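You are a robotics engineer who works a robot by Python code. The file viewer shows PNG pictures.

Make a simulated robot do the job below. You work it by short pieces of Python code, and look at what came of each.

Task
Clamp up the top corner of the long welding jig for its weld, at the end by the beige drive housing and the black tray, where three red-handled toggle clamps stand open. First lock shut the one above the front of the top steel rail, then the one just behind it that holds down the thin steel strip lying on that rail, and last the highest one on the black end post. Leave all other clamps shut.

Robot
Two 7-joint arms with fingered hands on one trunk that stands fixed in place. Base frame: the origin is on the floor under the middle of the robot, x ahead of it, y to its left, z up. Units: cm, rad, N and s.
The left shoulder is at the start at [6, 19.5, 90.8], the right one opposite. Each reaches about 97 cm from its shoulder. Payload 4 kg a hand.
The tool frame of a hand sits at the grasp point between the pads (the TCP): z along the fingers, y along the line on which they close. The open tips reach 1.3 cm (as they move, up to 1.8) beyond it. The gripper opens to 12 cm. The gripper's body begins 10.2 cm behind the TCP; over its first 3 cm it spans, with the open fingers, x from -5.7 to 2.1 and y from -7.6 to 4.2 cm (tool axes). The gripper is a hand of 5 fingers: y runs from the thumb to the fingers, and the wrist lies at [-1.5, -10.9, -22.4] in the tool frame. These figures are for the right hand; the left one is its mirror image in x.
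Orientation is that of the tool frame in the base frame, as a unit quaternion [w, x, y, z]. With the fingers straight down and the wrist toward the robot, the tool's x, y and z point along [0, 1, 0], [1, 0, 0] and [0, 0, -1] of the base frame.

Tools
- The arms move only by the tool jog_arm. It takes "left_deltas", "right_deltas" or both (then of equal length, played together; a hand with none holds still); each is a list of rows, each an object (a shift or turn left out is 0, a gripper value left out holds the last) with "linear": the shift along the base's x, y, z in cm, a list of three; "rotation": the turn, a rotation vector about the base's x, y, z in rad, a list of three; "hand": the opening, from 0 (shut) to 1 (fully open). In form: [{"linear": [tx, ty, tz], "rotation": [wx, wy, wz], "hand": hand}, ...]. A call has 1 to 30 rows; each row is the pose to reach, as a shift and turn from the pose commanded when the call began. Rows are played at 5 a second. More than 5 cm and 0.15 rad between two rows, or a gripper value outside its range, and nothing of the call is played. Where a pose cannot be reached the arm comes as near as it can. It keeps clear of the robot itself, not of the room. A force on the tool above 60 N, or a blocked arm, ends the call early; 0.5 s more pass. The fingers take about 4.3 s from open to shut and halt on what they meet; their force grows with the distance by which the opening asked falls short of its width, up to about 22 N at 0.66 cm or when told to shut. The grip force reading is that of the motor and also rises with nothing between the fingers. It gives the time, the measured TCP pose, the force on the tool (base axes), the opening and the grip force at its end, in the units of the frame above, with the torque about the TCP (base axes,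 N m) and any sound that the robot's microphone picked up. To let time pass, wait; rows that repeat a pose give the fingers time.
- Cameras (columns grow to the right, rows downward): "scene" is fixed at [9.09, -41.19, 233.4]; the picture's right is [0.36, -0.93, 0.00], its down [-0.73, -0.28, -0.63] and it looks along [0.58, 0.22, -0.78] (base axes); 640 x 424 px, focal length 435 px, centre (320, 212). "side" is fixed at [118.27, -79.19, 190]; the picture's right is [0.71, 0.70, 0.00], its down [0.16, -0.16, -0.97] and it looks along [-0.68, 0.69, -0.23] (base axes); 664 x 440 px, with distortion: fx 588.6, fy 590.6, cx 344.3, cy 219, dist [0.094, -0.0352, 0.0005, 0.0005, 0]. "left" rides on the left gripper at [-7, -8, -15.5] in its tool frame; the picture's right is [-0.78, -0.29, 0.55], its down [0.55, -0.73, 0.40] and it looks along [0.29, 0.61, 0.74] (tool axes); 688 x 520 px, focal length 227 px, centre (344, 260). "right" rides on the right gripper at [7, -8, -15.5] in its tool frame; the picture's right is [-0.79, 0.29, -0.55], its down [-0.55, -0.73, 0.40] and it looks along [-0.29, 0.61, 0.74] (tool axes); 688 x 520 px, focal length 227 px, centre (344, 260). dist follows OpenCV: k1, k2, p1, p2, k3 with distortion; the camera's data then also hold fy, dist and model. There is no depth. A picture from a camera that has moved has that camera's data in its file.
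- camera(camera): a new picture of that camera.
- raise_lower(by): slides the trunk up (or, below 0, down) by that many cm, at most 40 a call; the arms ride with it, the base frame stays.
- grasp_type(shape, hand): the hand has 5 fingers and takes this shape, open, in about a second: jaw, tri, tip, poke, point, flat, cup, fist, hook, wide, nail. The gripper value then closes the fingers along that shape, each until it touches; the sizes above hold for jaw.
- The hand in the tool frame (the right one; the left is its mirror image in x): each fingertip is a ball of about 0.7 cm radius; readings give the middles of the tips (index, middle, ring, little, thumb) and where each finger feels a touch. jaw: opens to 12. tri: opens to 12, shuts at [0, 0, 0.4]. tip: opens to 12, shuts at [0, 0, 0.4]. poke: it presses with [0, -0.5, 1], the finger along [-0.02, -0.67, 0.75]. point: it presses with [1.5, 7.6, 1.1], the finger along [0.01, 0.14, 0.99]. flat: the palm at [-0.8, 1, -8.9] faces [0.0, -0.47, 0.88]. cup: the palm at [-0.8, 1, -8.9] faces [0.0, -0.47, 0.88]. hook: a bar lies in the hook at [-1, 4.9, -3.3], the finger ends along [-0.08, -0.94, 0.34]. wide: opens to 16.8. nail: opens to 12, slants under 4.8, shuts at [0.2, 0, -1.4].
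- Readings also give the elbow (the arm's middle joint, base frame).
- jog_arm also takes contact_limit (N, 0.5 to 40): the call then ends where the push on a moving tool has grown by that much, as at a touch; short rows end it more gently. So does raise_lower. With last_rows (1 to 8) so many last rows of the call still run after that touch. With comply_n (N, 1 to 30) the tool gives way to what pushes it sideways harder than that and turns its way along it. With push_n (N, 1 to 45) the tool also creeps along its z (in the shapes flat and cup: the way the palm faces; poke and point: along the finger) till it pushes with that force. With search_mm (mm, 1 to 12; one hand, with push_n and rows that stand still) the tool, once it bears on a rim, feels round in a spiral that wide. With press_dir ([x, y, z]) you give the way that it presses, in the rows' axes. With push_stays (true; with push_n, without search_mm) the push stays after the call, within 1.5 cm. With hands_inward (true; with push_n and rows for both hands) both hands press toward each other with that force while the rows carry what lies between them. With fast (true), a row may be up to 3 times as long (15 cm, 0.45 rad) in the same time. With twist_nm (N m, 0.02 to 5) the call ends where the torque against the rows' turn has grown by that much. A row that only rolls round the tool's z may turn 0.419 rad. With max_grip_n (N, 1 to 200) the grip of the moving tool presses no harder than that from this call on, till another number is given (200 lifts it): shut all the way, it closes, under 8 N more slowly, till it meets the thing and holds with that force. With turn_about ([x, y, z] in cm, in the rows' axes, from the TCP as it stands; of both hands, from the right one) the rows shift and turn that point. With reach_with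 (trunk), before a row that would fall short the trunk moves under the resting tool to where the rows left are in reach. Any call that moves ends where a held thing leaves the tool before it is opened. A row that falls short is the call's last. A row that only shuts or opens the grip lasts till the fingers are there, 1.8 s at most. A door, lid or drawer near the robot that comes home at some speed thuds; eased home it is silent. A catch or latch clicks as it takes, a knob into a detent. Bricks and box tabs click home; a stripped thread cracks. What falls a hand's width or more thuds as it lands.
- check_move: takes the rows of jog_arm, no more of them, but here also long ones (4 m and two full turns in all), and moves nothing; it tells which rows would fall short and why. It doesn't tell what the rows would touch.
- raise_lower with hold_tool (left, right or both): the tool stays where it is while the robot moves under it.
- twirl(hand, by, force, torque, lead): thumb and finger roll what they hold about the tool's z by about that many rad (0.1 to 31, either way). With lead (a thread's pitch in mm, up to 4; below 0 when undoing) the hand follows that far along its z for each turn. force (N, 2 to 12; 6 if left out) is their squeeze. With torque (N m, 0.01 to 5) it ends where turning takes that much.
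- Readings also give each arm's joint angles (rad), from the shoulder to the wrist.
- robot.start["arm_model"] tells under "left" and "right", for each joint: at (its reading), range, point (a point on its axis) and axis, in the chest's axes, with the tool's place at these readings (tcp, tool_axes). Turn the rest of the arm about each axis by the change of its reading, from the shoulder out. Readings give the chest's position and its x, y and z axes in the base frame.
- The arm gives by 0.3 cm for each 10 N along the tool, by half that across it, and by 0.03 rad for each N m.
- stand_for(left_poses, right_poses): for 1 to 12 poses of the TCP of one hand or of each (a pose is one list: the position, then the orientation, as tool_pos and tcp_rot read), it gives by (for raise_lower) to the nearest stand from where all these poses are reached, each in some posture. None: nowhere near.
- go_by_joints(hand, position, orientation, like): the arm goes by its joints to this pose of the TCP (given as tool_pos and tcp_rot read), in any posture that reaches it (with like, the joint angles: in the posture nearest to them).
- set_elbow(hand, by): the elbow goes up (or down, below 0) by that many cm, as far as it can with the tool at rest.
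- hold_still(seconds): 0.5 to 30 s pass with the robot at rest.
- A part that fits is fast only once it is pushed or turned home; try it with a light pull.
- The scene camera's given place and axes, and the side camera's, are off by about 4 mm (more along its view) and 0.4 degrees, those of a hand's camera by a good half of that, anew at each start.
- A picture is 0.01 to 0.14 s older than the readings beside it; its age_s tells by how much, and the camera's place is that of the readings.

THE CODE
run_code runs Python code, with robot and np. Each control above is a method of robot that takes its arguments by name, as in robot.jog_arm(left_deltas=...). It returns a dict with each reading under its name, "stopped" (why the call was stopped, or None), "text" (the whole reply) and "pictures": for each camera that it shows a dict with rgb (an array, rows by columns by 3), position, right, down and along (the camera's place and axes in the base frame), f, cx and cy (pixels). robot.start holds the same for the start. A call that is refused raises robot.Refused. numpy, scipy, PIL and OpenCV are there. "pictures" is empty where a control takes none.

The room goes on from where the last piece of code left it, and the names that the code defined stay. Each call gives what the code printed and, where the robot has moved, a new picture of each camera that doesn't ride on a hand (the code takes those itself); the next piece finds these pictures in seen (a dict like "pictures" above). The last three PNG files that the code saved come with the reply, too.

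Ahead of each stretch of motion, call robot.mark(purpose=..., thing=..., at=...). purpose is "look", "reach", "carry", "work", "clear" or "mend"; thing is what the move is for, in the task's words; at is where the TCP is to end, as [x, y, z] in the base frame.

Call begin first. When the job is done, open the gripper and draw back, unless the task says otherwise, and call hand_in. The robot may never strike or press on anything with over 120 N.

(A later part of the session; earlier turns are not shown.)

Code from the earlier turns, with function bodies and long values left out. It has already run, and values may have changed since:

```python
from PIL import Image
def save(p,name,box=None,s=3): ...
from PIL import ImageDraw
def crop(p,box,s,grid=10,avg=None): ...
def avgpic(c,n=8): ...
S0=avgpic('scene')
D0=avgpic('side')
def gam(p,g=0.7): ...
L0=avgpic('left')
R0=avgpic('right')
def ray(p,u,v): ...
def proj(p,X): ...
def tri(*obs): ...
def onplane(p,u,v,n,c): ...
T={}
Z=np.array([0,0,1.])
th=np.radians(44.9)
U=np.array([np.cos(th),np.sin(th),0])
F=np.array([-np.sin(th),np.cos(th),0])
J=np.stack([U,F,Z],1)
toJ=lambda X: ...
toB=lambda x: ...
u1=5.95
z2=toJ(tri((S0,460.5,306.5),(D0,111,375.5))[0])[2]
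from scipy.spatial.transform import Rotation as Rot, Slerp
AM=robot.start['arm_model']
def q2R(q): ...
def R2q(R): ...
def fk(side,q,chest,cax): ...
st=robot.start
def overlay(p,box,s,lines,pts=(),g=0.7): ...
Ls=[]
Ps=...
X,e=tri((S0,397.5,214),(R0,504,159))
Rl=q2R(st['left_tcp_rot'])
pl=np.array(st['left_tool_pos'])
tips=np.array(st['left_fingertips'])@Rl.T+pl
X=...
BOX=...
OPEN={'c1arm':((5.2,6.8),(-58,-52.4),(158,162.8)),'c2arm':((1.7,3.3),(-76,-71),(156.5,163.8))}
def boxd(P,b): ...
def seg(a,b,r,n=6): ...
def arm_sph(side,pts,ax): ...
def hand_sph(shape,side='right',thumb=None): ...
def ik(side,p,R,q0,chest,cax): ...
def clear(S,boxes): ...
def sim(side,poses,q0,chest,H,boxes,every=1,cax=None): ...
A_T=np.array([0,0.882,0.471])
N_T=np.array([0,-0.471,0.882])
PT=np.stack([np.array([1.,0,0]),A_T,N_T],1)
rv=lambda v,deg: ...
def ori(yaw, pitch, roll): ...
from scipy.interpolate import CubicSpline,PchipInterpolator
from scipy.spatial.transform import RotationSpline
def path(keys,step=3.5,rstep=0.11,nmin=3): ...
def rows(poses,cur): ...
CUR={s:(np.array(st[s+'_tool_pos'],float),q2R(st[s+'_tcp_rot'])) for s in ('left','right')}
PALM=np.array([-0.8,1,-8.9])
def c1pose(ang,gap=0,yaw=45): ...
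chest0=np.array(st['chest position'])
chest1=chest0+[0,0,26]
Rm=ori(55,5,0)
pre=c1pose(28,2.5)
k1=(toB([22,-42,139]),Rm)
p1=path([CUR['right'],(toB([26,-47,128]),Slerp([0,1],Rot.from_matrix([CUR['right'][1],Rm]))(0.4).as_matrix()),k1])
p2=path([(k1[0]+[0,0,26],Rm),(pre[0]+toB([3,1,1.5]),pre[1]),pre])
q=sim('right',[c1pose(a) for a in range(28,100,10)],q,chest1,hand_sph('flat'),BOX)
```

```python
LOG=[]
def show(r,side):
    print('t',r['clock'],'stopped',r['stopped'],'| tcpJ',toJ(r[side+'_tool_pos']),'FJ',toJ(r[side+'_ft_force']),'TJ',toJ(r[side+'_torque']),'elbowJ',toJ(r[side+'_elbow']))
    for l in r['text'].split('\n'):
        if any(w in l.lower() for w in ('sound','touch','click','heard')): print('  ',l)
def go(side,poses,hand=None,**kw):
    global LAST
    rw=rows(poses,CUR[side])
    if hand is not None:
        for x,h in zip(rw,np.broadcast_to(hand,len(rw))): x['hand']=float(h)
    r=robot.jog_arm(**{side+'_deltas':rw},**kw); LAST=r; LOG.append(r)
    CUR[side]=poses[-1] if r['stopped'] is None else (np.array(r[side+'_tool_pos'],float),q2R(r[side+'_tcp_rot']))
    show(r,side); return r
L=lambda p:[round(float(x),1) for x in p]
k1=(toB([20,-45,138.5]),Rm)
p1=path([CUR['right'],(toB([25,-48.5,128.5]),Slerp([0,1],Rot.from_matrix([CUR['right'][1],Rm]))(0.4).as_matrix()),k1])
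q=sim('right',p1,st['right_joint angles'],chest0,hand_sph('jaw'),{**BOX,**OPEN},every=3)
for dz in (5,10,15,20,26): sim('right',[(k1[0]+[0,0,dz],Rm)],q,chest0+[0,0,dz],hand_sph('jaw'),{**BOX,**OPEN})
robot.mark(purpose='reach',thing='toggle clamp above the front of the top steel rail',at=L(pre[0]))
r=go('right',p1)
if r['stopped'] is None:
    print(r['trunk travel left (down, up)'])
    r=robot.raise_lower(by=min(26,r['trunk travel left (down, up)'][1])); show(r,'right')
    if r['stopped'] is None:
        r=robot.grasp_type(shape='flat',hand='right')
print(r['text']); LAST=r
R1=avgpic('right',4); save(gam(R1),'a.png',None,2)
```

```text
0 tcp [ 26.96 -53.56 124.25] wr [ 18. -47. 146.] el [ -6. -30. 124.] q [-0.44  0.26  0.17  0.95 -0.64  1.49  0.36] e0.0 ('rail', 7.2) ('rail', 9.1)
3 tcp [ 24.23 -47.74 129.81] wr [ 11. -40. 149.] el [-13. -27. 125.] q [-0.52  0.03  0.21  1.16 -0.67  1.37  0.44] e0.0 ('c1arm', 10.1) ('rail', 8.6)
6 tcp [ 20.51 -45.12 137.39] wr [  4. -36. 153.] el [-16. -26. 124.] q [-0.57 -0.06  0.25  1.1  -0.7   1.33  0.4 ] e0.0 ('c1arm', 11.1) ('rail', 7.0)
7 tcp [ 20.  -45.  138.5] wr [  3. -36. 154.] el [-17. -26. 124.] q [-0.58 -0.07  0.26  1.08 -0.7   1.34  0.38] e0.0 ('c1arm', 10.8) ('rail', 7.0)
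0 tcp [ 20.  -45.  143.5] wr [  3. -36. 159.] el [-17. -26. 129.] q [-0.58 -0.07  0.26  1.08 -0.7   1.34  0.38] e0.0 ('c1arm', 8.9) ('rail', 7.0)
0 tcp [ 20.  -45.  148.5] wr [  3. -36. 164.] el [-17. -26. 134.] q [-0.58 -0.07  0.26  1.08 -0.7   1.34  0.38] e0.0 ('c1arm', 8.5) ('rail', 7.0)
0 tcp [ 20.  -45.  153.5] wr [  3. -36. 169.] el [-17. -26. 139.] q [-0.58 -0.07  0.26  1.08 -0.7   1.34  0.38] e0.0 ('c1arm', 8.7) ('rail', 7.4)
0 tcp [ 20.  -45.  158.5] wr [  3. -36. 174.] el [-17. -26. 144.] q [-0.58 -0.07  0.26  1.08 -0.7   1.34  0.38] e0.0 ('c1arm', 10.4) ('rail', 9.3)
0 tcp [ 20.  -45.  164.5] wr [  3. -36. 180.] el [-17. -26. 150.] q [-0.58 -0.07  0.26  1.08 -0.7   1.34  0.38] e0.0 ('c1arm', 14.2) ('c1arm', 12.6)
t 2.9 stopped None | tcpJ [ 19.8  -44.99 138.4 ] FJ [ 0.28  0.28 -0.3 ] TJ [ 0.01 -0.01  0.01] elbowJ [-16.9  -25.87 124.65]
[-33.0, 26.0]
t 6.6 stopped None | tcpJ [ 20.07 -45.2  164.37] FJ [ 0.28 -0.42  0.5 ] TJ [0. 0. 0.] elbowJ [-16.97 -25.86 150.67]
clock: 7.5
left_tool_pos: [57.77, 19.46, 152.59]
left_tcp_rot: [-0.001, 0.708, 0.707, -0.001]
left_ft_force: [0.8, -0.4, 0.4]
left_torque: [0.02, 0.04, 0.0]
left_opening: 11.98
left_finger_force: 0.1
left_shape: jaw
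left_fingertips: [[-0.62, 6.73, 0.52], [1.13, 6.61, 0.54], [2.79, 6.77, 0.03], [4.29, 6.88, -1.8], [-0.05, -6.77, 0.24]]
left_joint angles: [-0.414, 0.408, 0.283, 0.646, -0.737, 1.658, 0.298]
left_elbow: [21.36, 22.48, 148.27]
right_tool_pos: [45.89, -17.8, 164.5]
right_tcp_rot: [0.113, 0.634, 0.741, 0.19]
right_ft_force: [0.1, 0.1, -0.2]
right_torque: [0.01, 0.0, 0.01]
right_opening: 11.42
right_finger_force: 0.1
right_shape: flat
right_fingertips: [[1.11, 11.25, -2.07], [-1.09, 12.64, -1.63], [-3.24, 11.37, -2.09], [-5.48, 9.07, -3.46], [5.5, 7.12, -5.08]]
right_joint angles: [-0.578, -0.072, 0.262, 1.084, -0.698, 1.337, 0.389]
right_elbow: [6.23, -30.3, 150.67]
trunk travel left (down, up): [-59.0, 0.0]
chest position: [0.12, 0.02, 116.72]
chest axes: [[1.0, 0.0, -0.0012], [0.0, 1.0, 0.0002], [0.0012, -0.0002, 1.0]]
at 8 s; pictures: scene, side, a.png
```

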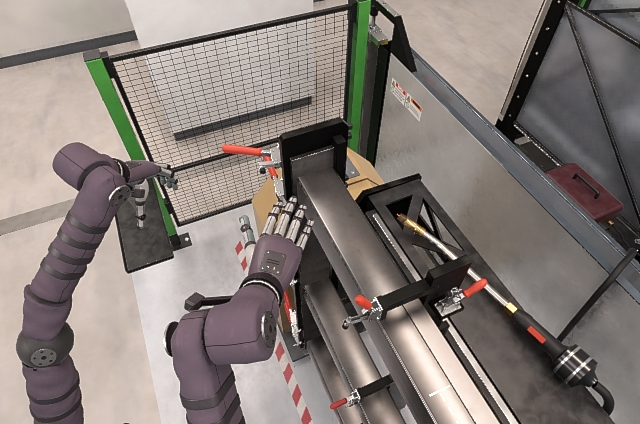

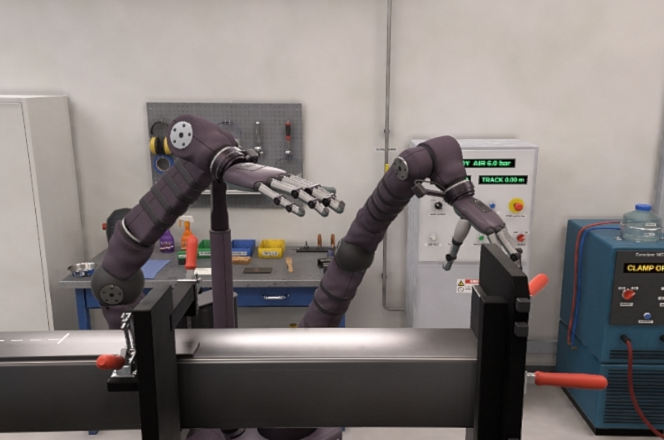

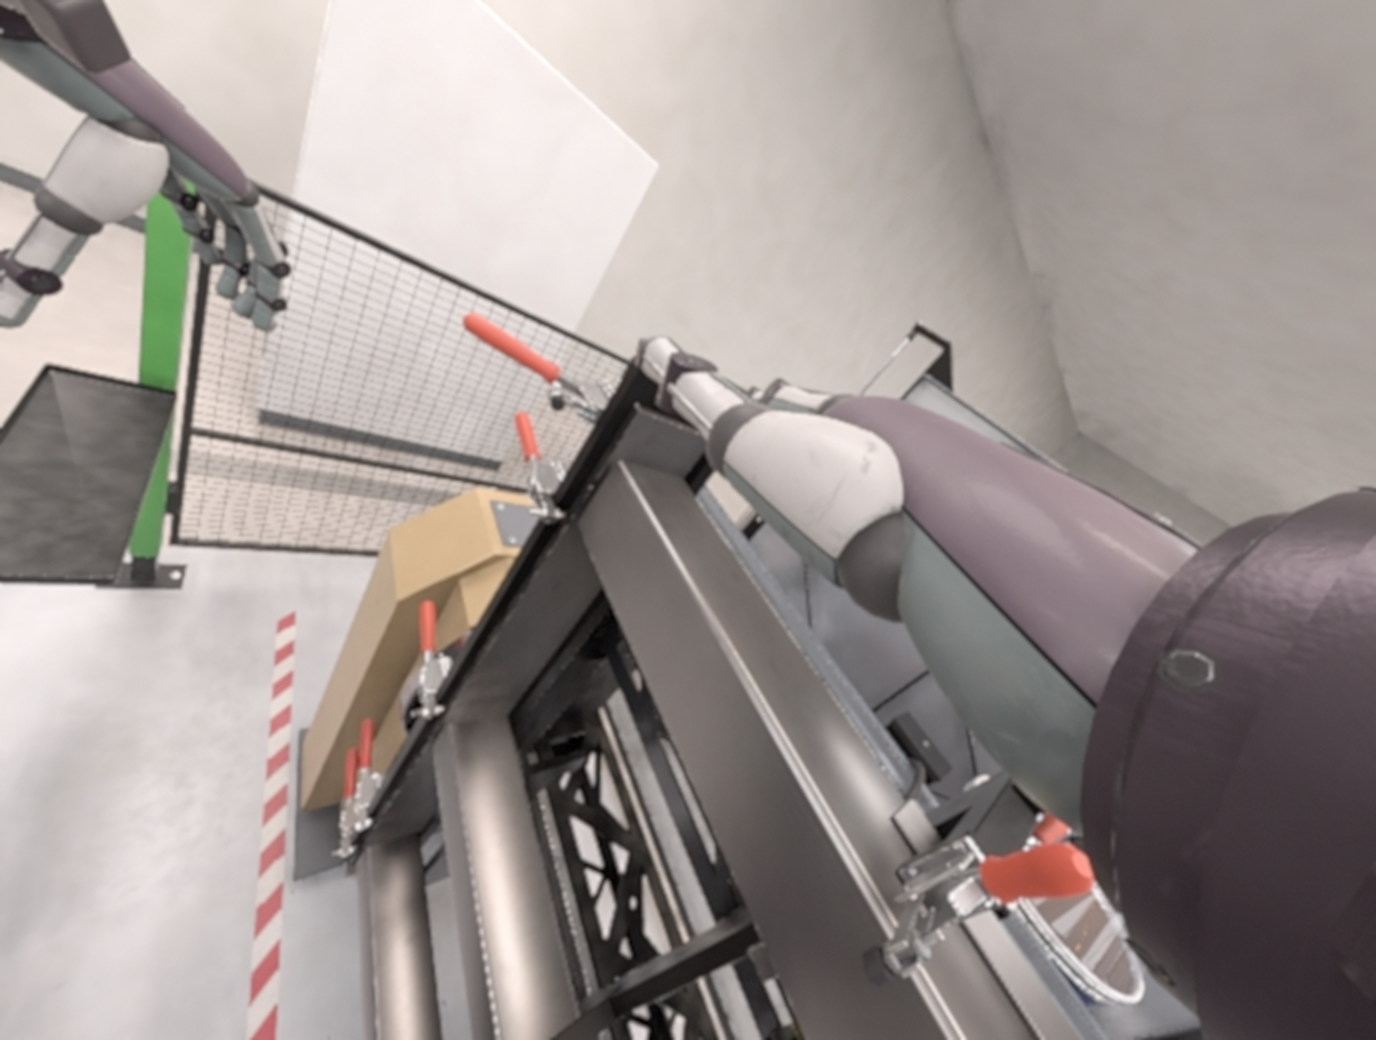

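```python
S1=avgpic('scene',4); D1=avgpic('side',4); L1=avgpic('left',4)
def tipsB(r,s): return np.array(r[s+'_fingertips'])@q2R(r[s+'_tcp_rot']).T+np.array(r[s+'_tool_pos'])
def toolB(r,s,x): return np.array(x)@q2R(r[s+'_tcp_rot']).T+np.array(r[s+'_tool_pos'])
piv1=toB([5.95,-58.8,161.05])
overlay(R1,(420,385,570,505),8,[[piv1,T['h1base'],T['h1tip']]],[piv1,T['h1base'],T['h1tip'],T['h2tip'],toB([6,-53.25,158.7]),toB([7.2,-59.65,162.6]),toB([4.63,-59.65,162.6])]).save('a.png')
pl_=[toolB(LAST,'right',PALM+A_T*t) for t in (-6,-3,0,3,6)]
overlay(D1,(195,130,355,230),8,[pl_],list(tipsB(LAST,'right'))+pl_).save('b.png')
save(gam(L1),'c.png',None,2)
```

```text
at 8 s; pictures: a.png, b.png, c.png
```

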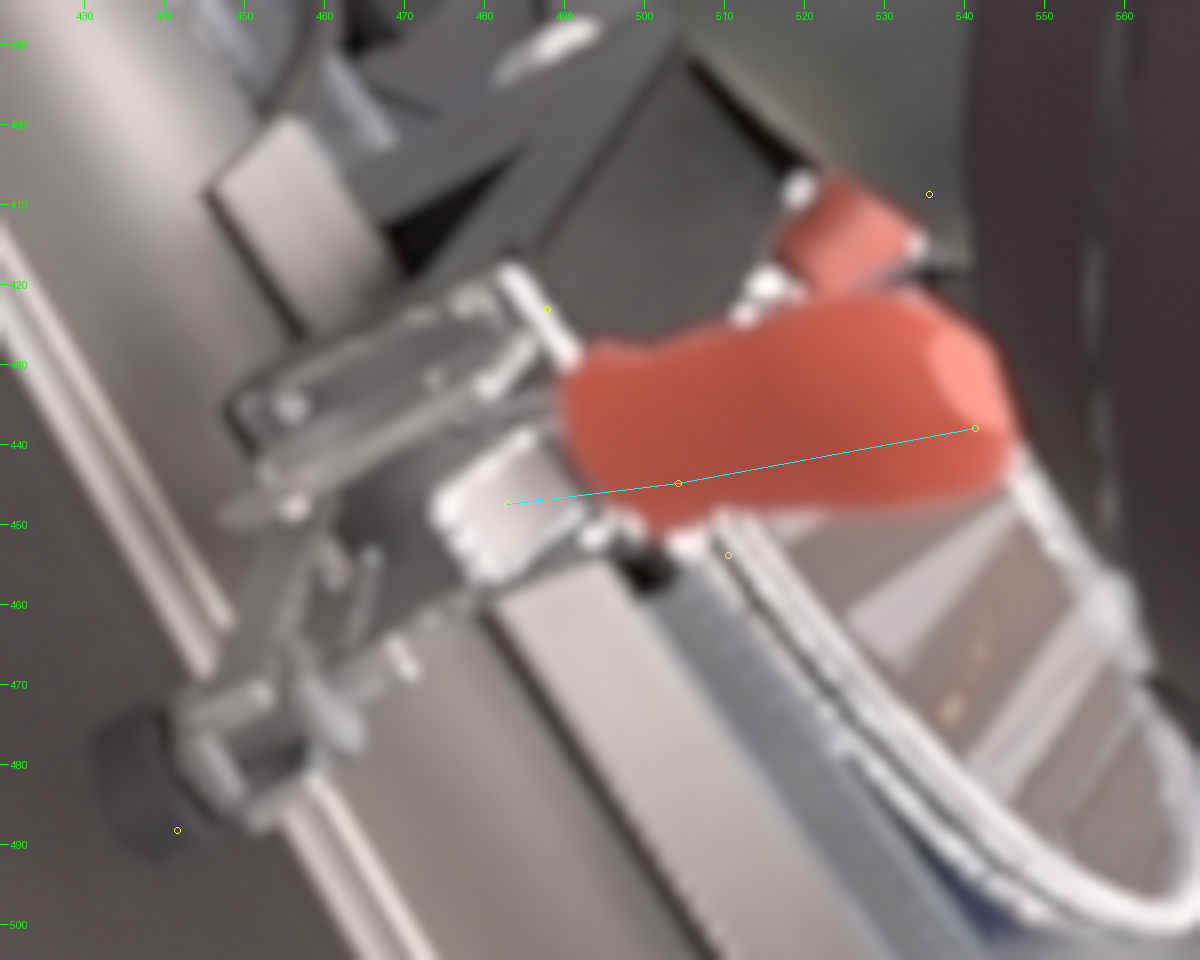

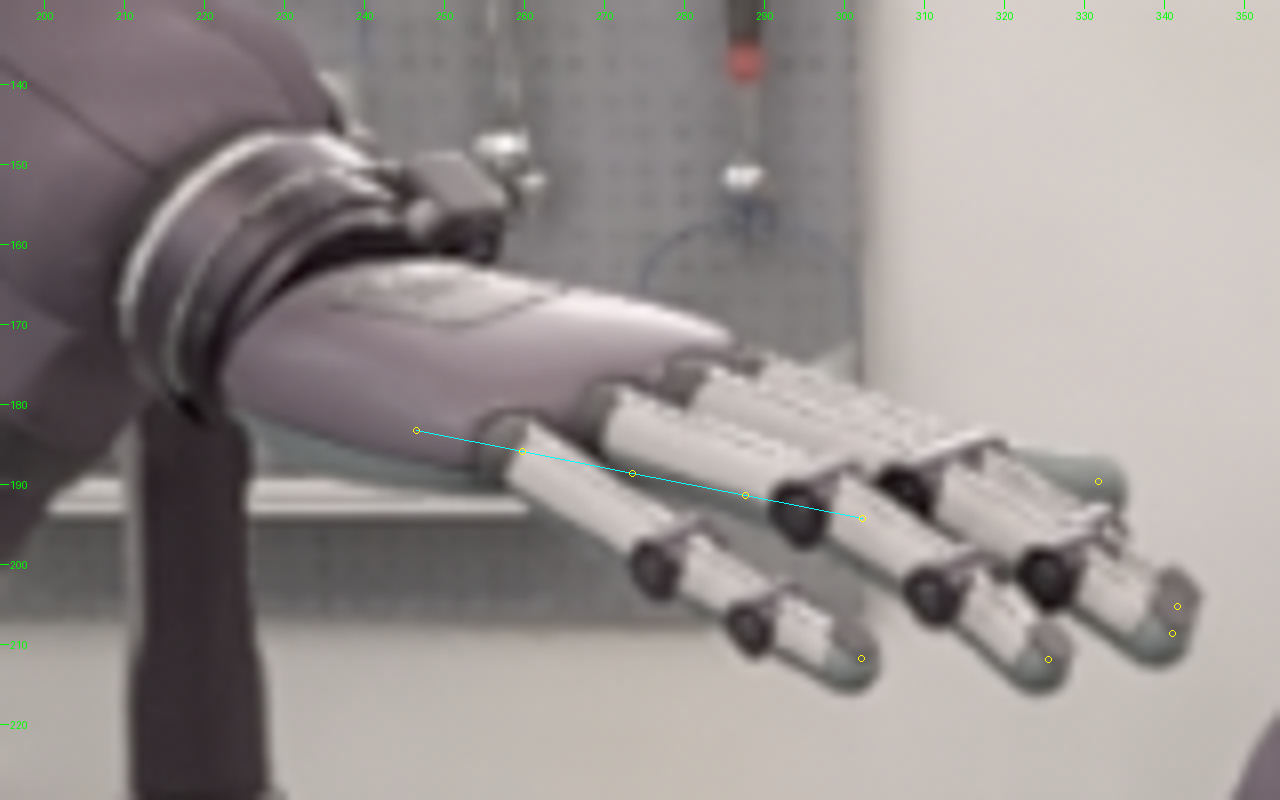

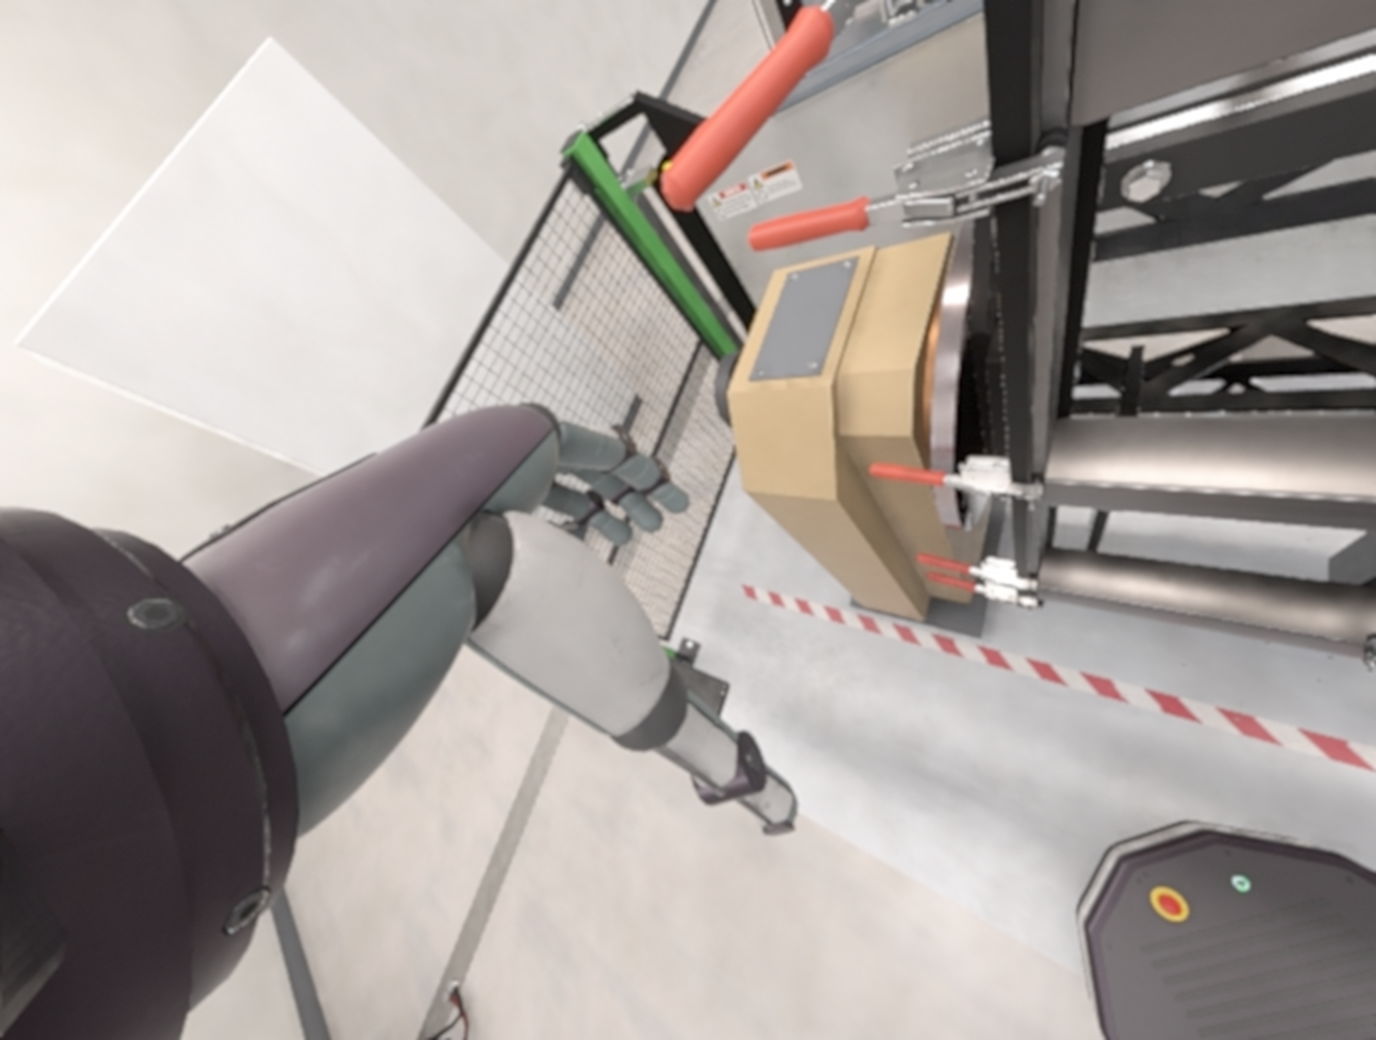

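```python
tp=list(tipsB(LAST,'right'))+list(tipsB(LAST,'left'))
overlay(S1,(225,185,325,275),12,[],tp).save('a.png'); print(proj(S1,np.array(tp)))
a=overlay(S1,(125,155,195,235),9,[],tp); b=overlay(D1,(435,205,535,285),9,[],tp); print(proj(D1,np.array(tp)))
im=Image.new('RGB',(1530,720)); im.paste(a,(0,0)); im.paste(b,(630,0)); im.save('b.png')
a=overlay(R1,(100,90,350,270),5,[],tp+[T['h3tip'],T['railfront_end'],T['plate_front']]); print(proj(R1,np.array(tp[5:])))
b=overlay(R0,(330,225,400,280),7,[],list(tipsB(st,'right'))); c=overlay(R0,(275,375,345,430),7,[],list(tipsB(st,'right'))); print(proj(R0,tipsB(st,'right')),proj(L0,tipsB(st,'left')))
im=Image.new('RGB',(1250,1290)); im.paste(a,(0,0)); im.paste(b,(0,900)); im.paste(c,(500,900)); im.save('c.png')
```

```text
[[279.59 203.05]
 [292.92 198.88]
 [302.52 206.96]
 [311.46 219.64]
 [248.58 216.08]
 [175.58 187.19]
 [169.37 185.72]
 [163.55 182.16]
 [156.63 175.28]
 [141.09 225.92]]
[[341.65 205.28]
 [341.1  208.65]
 [325.56 211.9 ]
 [302.2  211.76]
 [331.77 189.74]
 [504.38 284.67]
 [508.54 282.48]
 [513.87 278.18]
 [518.92 267.62]
 [447.07 266.93]]
[[131.14 162.66]
 [120.38 155.97]
 [112.34 146.53]
 [105.73 129.55]
 [ -2.14 158.88]]
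[[350.27 250.63]
 [363.99 260.44]
 [379.5  267.27]
 [402.29 267.41]
 [301.15 405.08]] [[339.01 250.34]
 [326.1  260.88]
 [310.44 266.61]
 [286.88 267.  ]
 [388.25 404.43]]
at 8 s; pictures: a.png, b.png, c.png
```

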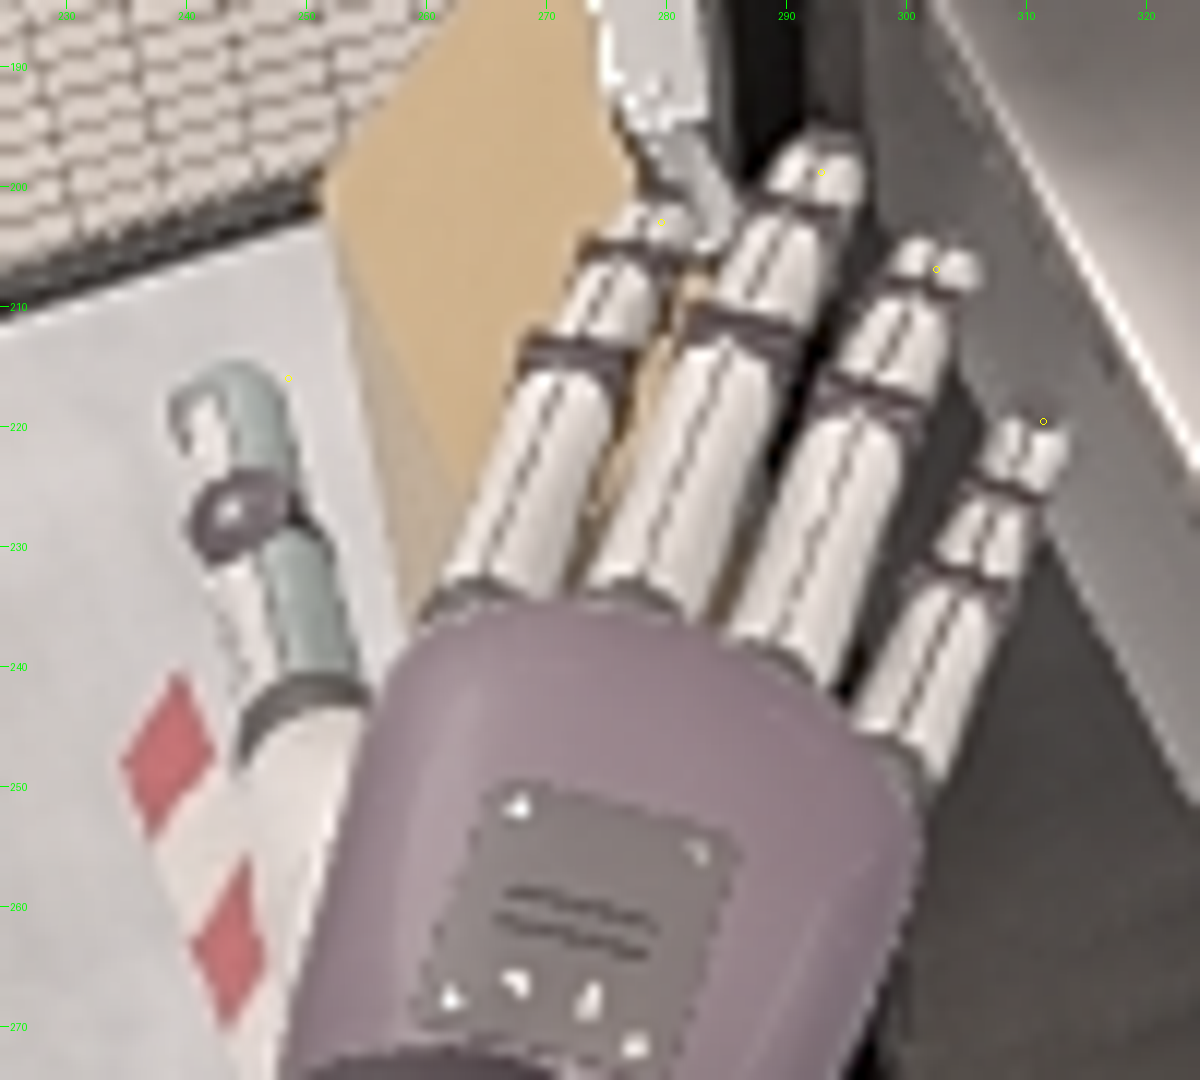

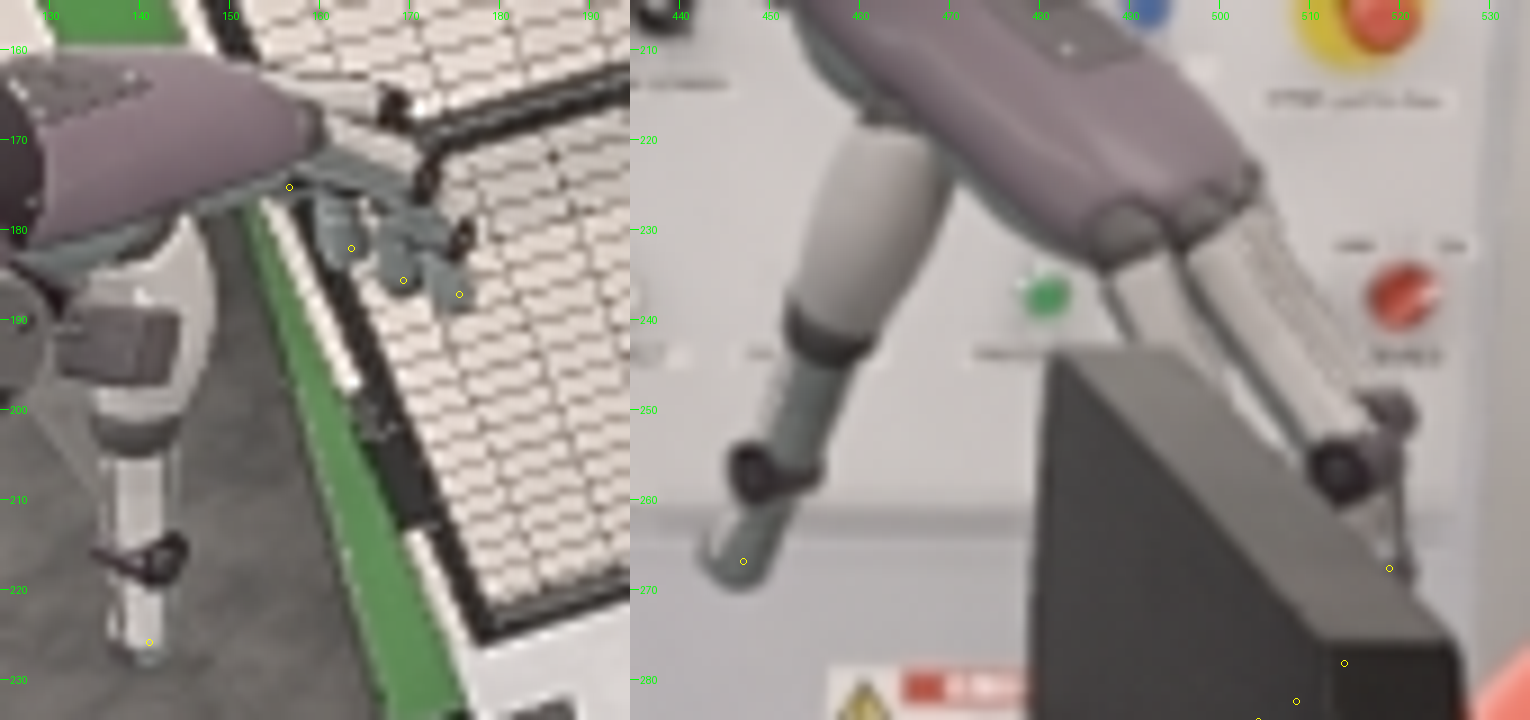

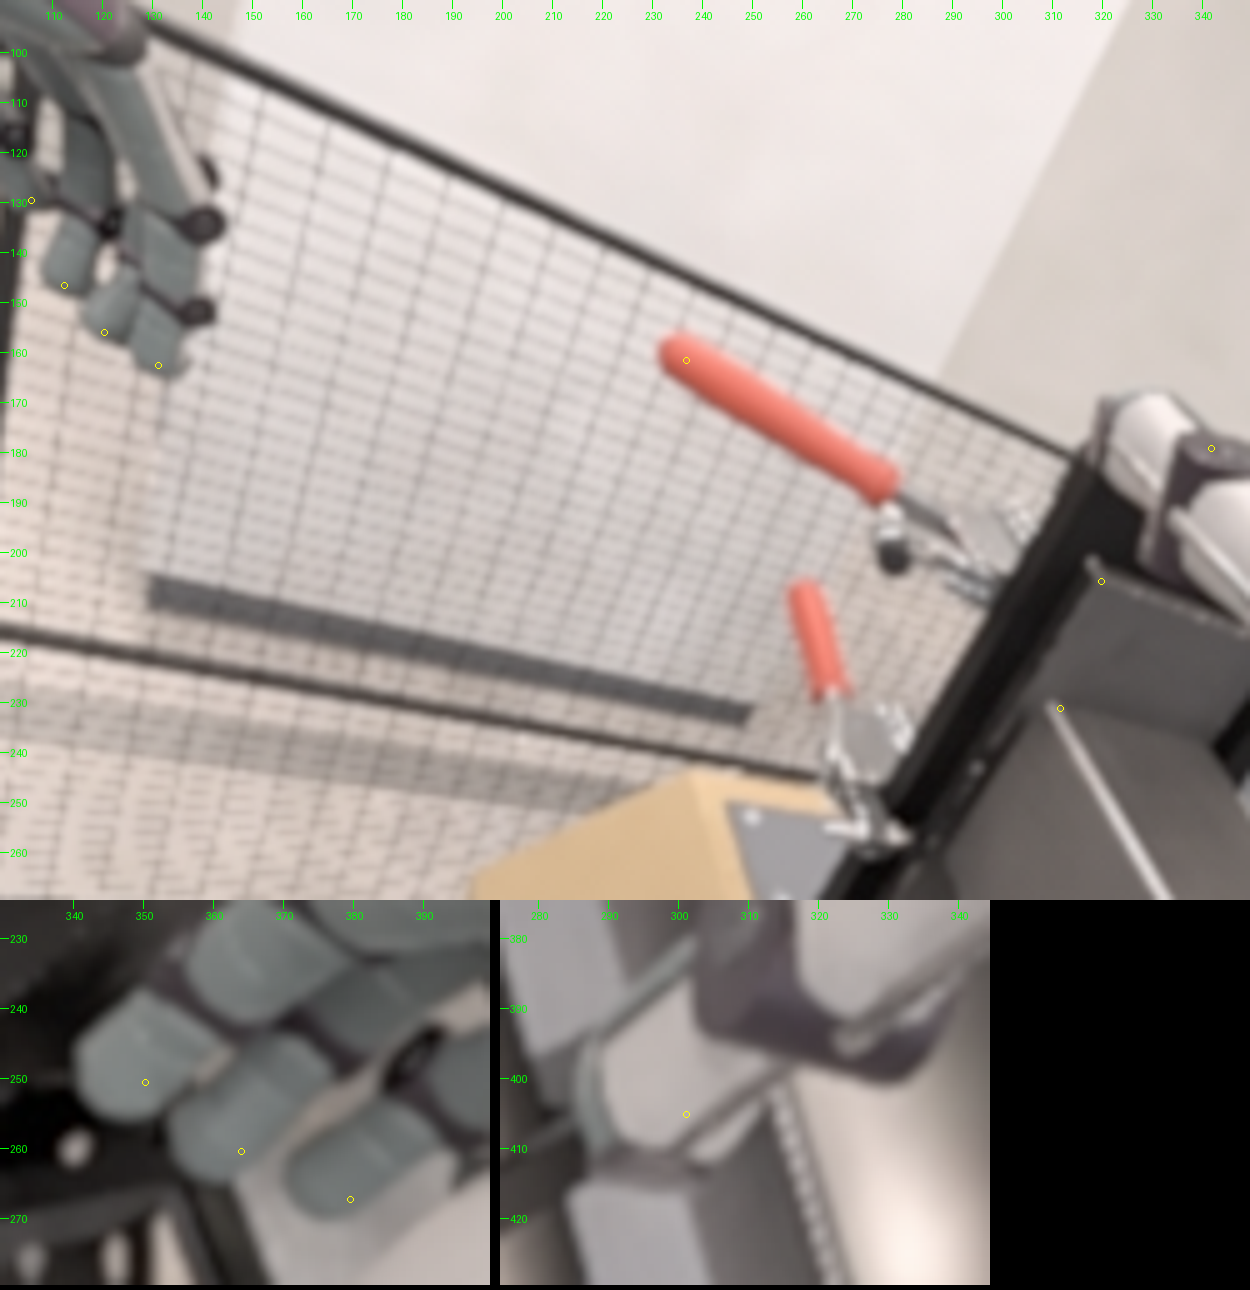

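```python
def c1pose(ang,gap=0,yaw=45):
    a=np.radians(ang); tip=toB([6.15,-58.95+7.2*np.sin(a),161.05+7.2*np.cos(a)])
    R=ori(yaw,np.interp(ang,[28,85],[12,-18]),0); n=R@N_T
    return tip-n*(0.8+gap)-R@(PALM+[-0.7,0,0]),R
pre=c1pose(28,1.8)
p2=path([CUR['right'],(pre[0]+toB([3,1.5,1.8]),pre[1]),pre])
robot.mark(purpose='reach',thing='toggle clamp above the front of the top steel rail',at=L(pre[0]))
r=go('right',p2)
Da=robot.camera(camera='side')['pictures']['side']; crop(gam(Da),(100,130,300,330),5).save('a.png')
if r['stopped'] is None and np.linalg.norm(r['right_ft_force'])<4:
    robot.mark(purpose='work',thing='toggle clamp above the front of the top steel rail',at=L(c1pose(92)[0]))
    r=go('right',[c1pose(28,0.9)]+[c1pose(a) for a in np.arange(28,77,6)],contact_limit=12)
print(r['text'])
Da=avgpic('side',3); crop(gam(Da),(100,160,300,360),5).save('b.png')
Ra=avgpic('right',3); save(gam(Ra),'c.png',None,2)
```

```text
Traceback (most recent call last):
  File "code12", line 9, in <module>
    r=go('right',p2)
  File "code9", line 12, in go
    r=robot.jog_arm(**{side+'_deltas':rw},**kw); LAST=r; LOG.append(r)
Refused: row 3 steps farther than a row can; nothing moved
at 8 s; pictures: scene, side
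```

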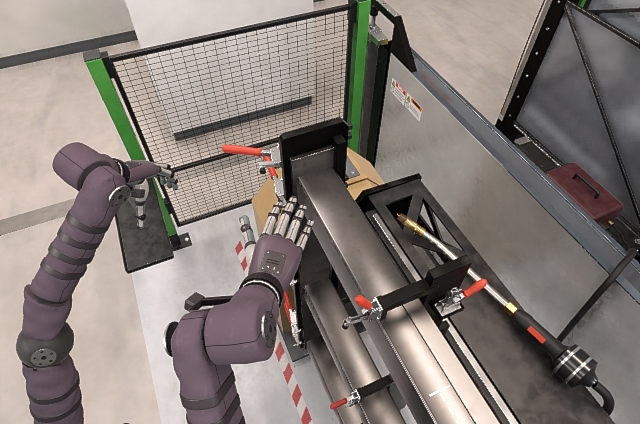

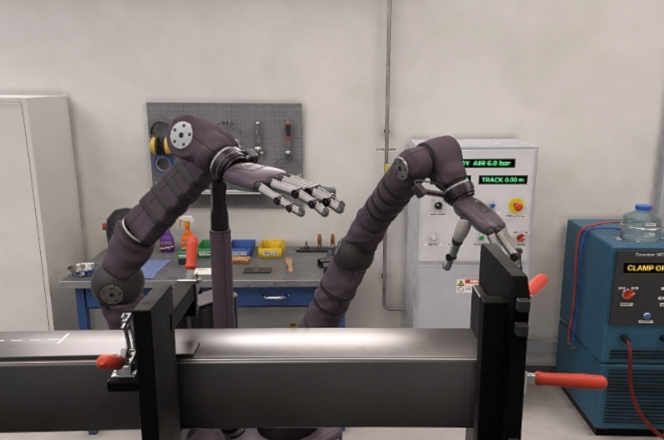

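```python
print(CUR['right'][0],LAST['right_tool_pos'])
for s in CUR: CUR[s]=(CUR[s][0]+[0,0,26],CUR[s][1])
_go=go
def go(side,poses,**kw):
    assert np.linalg.norm(CUR[side][0]-LAST[side+'_tool_pos'])<2,'stored pose is stale'
    return _go(side,poses,**kw)
p2=path([CUR['right'],(pre[0]+toB([3,1.5,1.8]),pre[1]),pre])
arc=[c1pose(28,0.9)]+[c1pose(a) for a in np.arange(28,77,6)]
sim('right',p2,LAST['right_joint angles'],chest1,hand_sph('flat'),{**BOX,**OPEN},every=2)
robot.mark(purpose='reach',thing='toggle clamp above the front of the top steel rail',at=L(pre[0]))
r=go('right',p2)
Da=robot.camera(camera='side')['pictures']['side']; crop(gam(Da),(100,130,300,330),5).save('a.png')
if r['stopped'] is None and np.linalg.norm(r['right_ft_force'])<4:
    robot.mark(purpose='work',thing='toggle clamp above the front of the top steel rail',at=L(c1pose(92)[0]))
    r=go('right',arc,contact_limit=12)
print(r['text'])
Da=avgpic('side',3); crop(gam(Da),(100,160,300,360),5).save('b.png')
Ra=avgpic('right',3); save(gam(Ra),'c.png',None,2)
```

```text
[ 45.93 -17.76 138.5 ] [45.89, -17.8, 164.5]
0 tcp [ 19.39 -46.02 164.49] wr [  2. -37. 180.] el [-16. -26. 151.] q [-0.57 -0.06  0.25  1.05 -0.69  1.35  0.37] e0.0 ('c1arm', 13.5) ('c1arm', 12.5)
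2 tcp [ 16.11 -50.4  164.15] wr [  0. -41. 181.] el [-15. -27. 151.] q [-0.52 -0.03  0.18  0.93 -0.65  1.42  0.33] e0.0 ('c1arm', 11.2) ('c1arm', 10.0)
4 tcp [ 12.22 -54.42 163.22] wr [ -3. -45. 180.] el [-15. -27. 150.] q [-0.45 -0.02  0.11  0.85 -0.58  1.46  0.26] e0.0 ('c1arm', 9.5) ('bracket', 7.7)
6 tcp [  9.55 -55.63 161.54] wr [ -6. -46. 179.] el [-18. -26. 150.] q [-0.41 -0.1   0.06  0.95 -0.5   1.4   0.21] e0.0 ('c1arm', 8.6) ('bracket', 5.3)
t 9.6 stopped None | tcpJ [  9.52 -55.83 161.58] FJ [-0.21 -0.07 -0.1 ] TJ [ 0.01 -0.01 -0.03] elbowJ [-17.93 -26.68 150.04]
t 12.6 stopped None | tcpJ [  9.44 -54.95 155.79] FJ [1.2  1.06 1.2 ] TJ [-0.05  0.05 -0.02] elbowJ [-28.82 -18.82 146.52]
clock: 12.6
left_tool_pos: [57.75, 19.44, 152.6]
left_tcp_rot: [-0.001, 0.708, 0.707, -0.001]
left_ft_force: [-0.1, -0.4, 0.4]
left_torque: [-0.02, 0.01, -0.03]
left_opening: 11.98
left_finger_force: 0.1
left_shape: jaw
left_fingertips: [[-0.62, 6.73, 0.52], [1.13, 6.61, 0.54], [2.79, 6.77, 0.03], [4.29, 6.88, -1.8], [-0.05, -6.77, 0.24]]
left_joint angles: [-0.414, 0.41, 0.283, 0.642, -0.737, 1.66, 0.297]
left_elbow: [21.41, 22.78, 148.44]
right_tool_pos: [45.48, -32.26, 155.79]
right_tcp_rot: [0.283, 0.653, 0.682, 0.17]
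right_ft_force: [0.1, 1.6, 1.2]
right_torque: [-0.07, 0.0, -0.02]
right_opening: 11.42
right_finger_force: 0.0
right_shape: flat
right_fingertips: [[1.16, 11.69, -2.53], [-1.17, 12.8, -1.99], [-3.24, 11.87, -2.42], [-5.56, 9.5, -4.05], [4.58, 7.65, -5.27]]
right_joint angles: [-0.276, -0.497, 0.138, 1.766, -0.784, 0.768, 0.298]
right_elbow: [-7.13, -33.67, 146.52]
right joints allow a turn about the tool's z of: [1.92, -1.745]
trunk travel left (down, up): [-59.0, 0.0]
chest position: [0.07, -0.05, 116.78]
chest axes: [[1.0, 0.0, -0.0009], [0.0, 1.0, 0.0002], [0.0009, -0.0002, 1.0]]
at 13 s; pictures: scene, side, a.png, b.png, c.png
```

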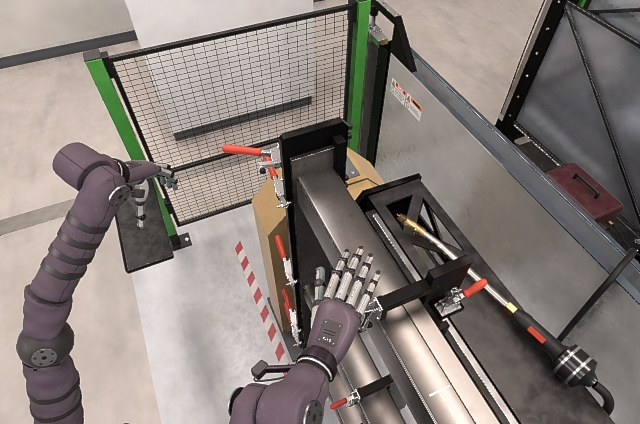

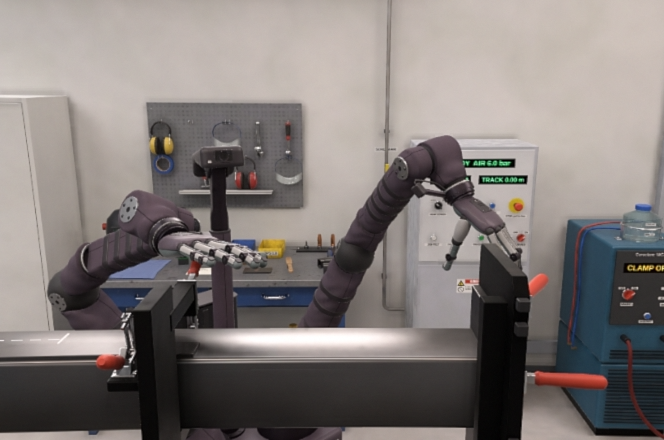

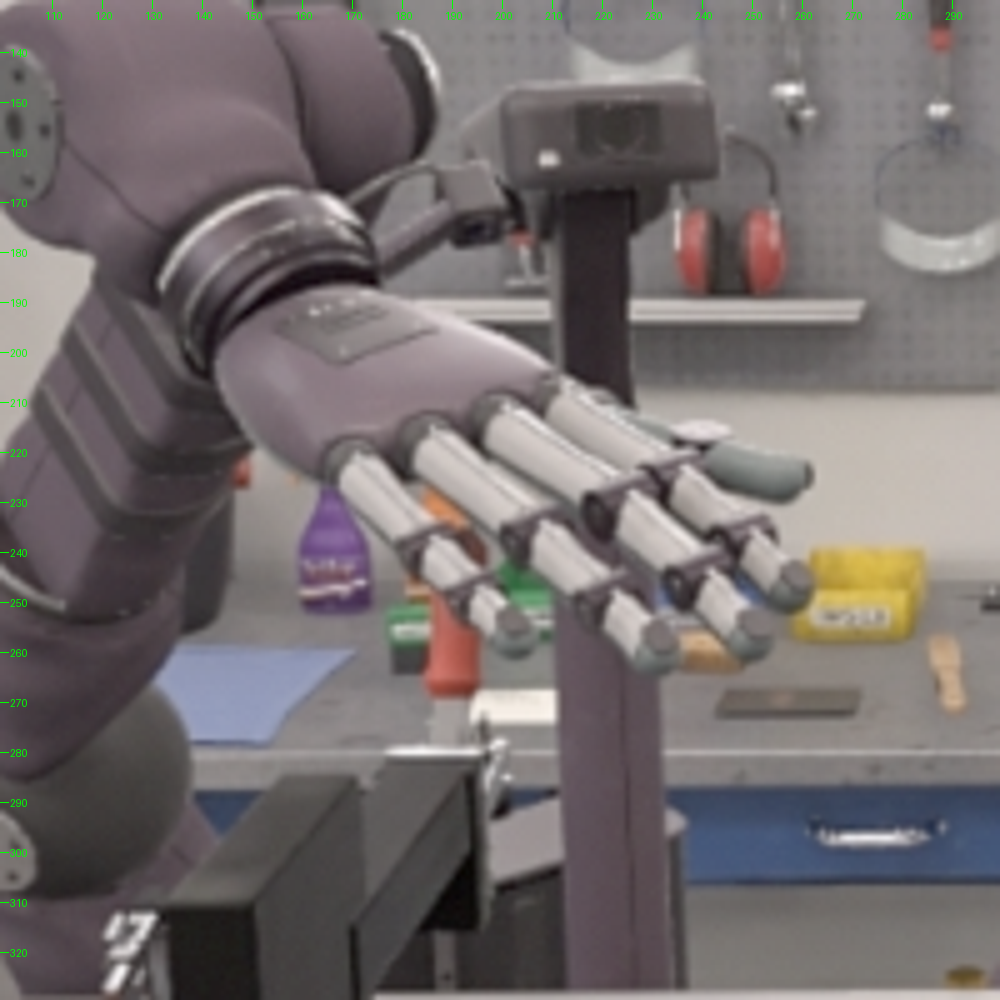

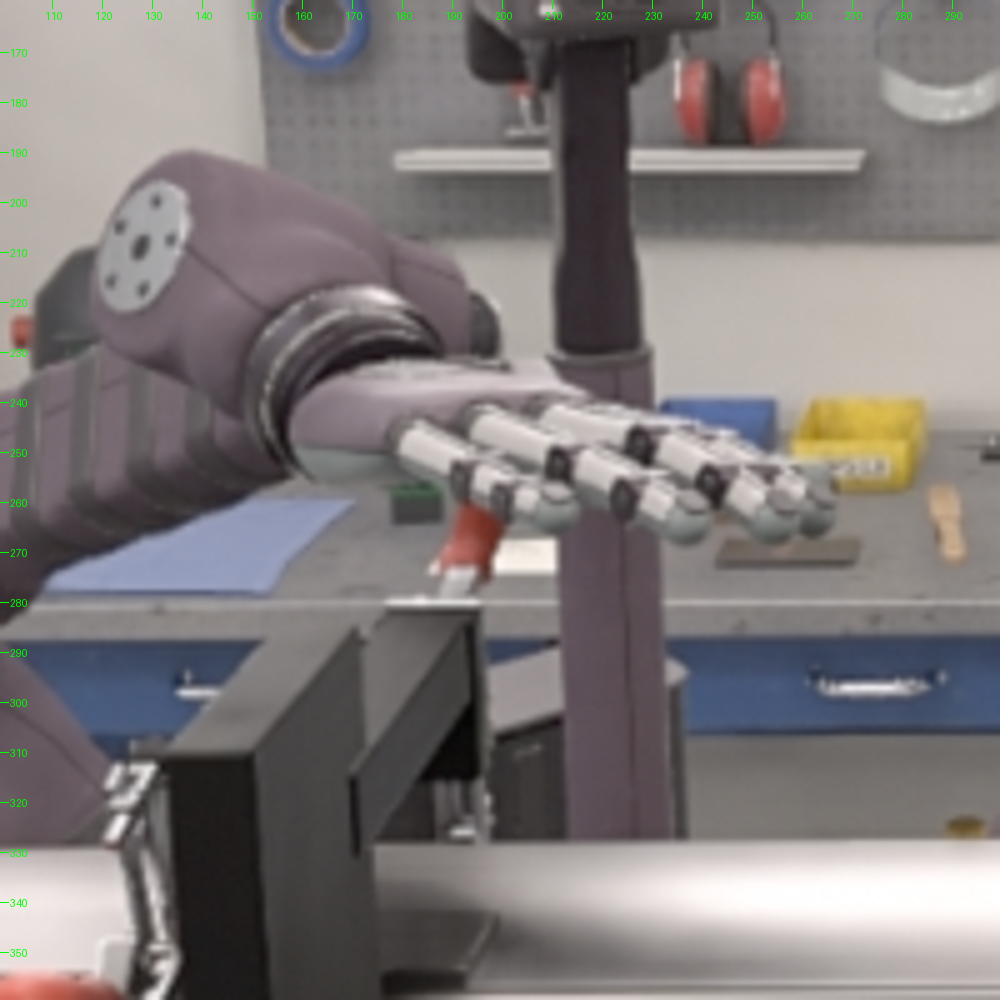

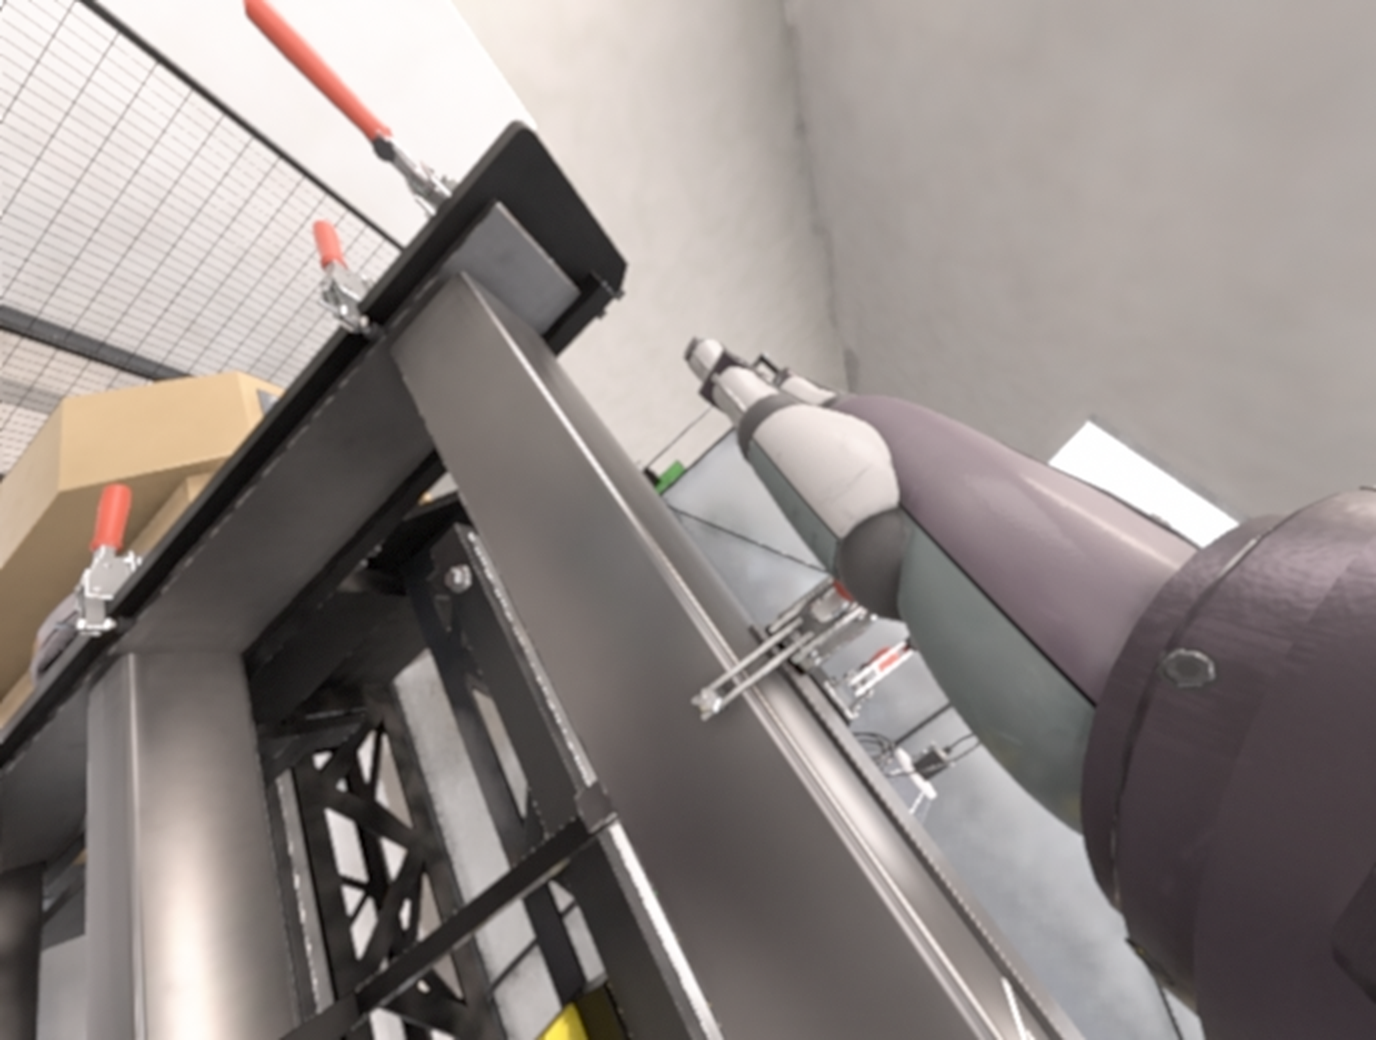

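```python
def h1(a,rr): a=np.radians(a); return toB([5.95,-58.8+rr*np.sin(a),161.05+rr*np.cos(a)])
for a in (28,50,60,70,80,90,100): print(a,proj(Da,h1(a,3.0)),proj(Da,h1(a,7.2)))
overlay(Da,(160,230,230,340),10,[[h1(a,3),h1(a,7.2)] for a in (60,75,90)],[toolB(LAST,'right',PALM+[-0.7,0,0])]).save('a.png')
crop(gam(Ra),(330,270,470,380),8).save('b.png')
Sa=avgpic('scene',3); crop(gam(Sa),(320,270,420,350),10).save('c.png')
print(toJ(tipsB(LAST,'right')))
```

```text
28 [190.31 267.1 ] [192.25 238.75]
50 [192.12 269.94] [196.42 246.15]
60 [192.79 272.09] [197.93 251.37]
70 [193.33 274.69] [199.15 257.53]
80 [193.74 277.65] [200.06 264.45]
90 [194.01 280.91] [200.65 271.96]
100 [194.12 284.35] [200.9  279.86]
[[ 16.74 -58.63 164.61]
 [ 15.97 -61.07 165.23]
 [ 13.78 -61.81 165.35]
 [ 10.12 -61.38 165.58]
 [ 15.7  -52.82 163.76]]
at 13 s; pictures: a.png, b.png, c.png
```

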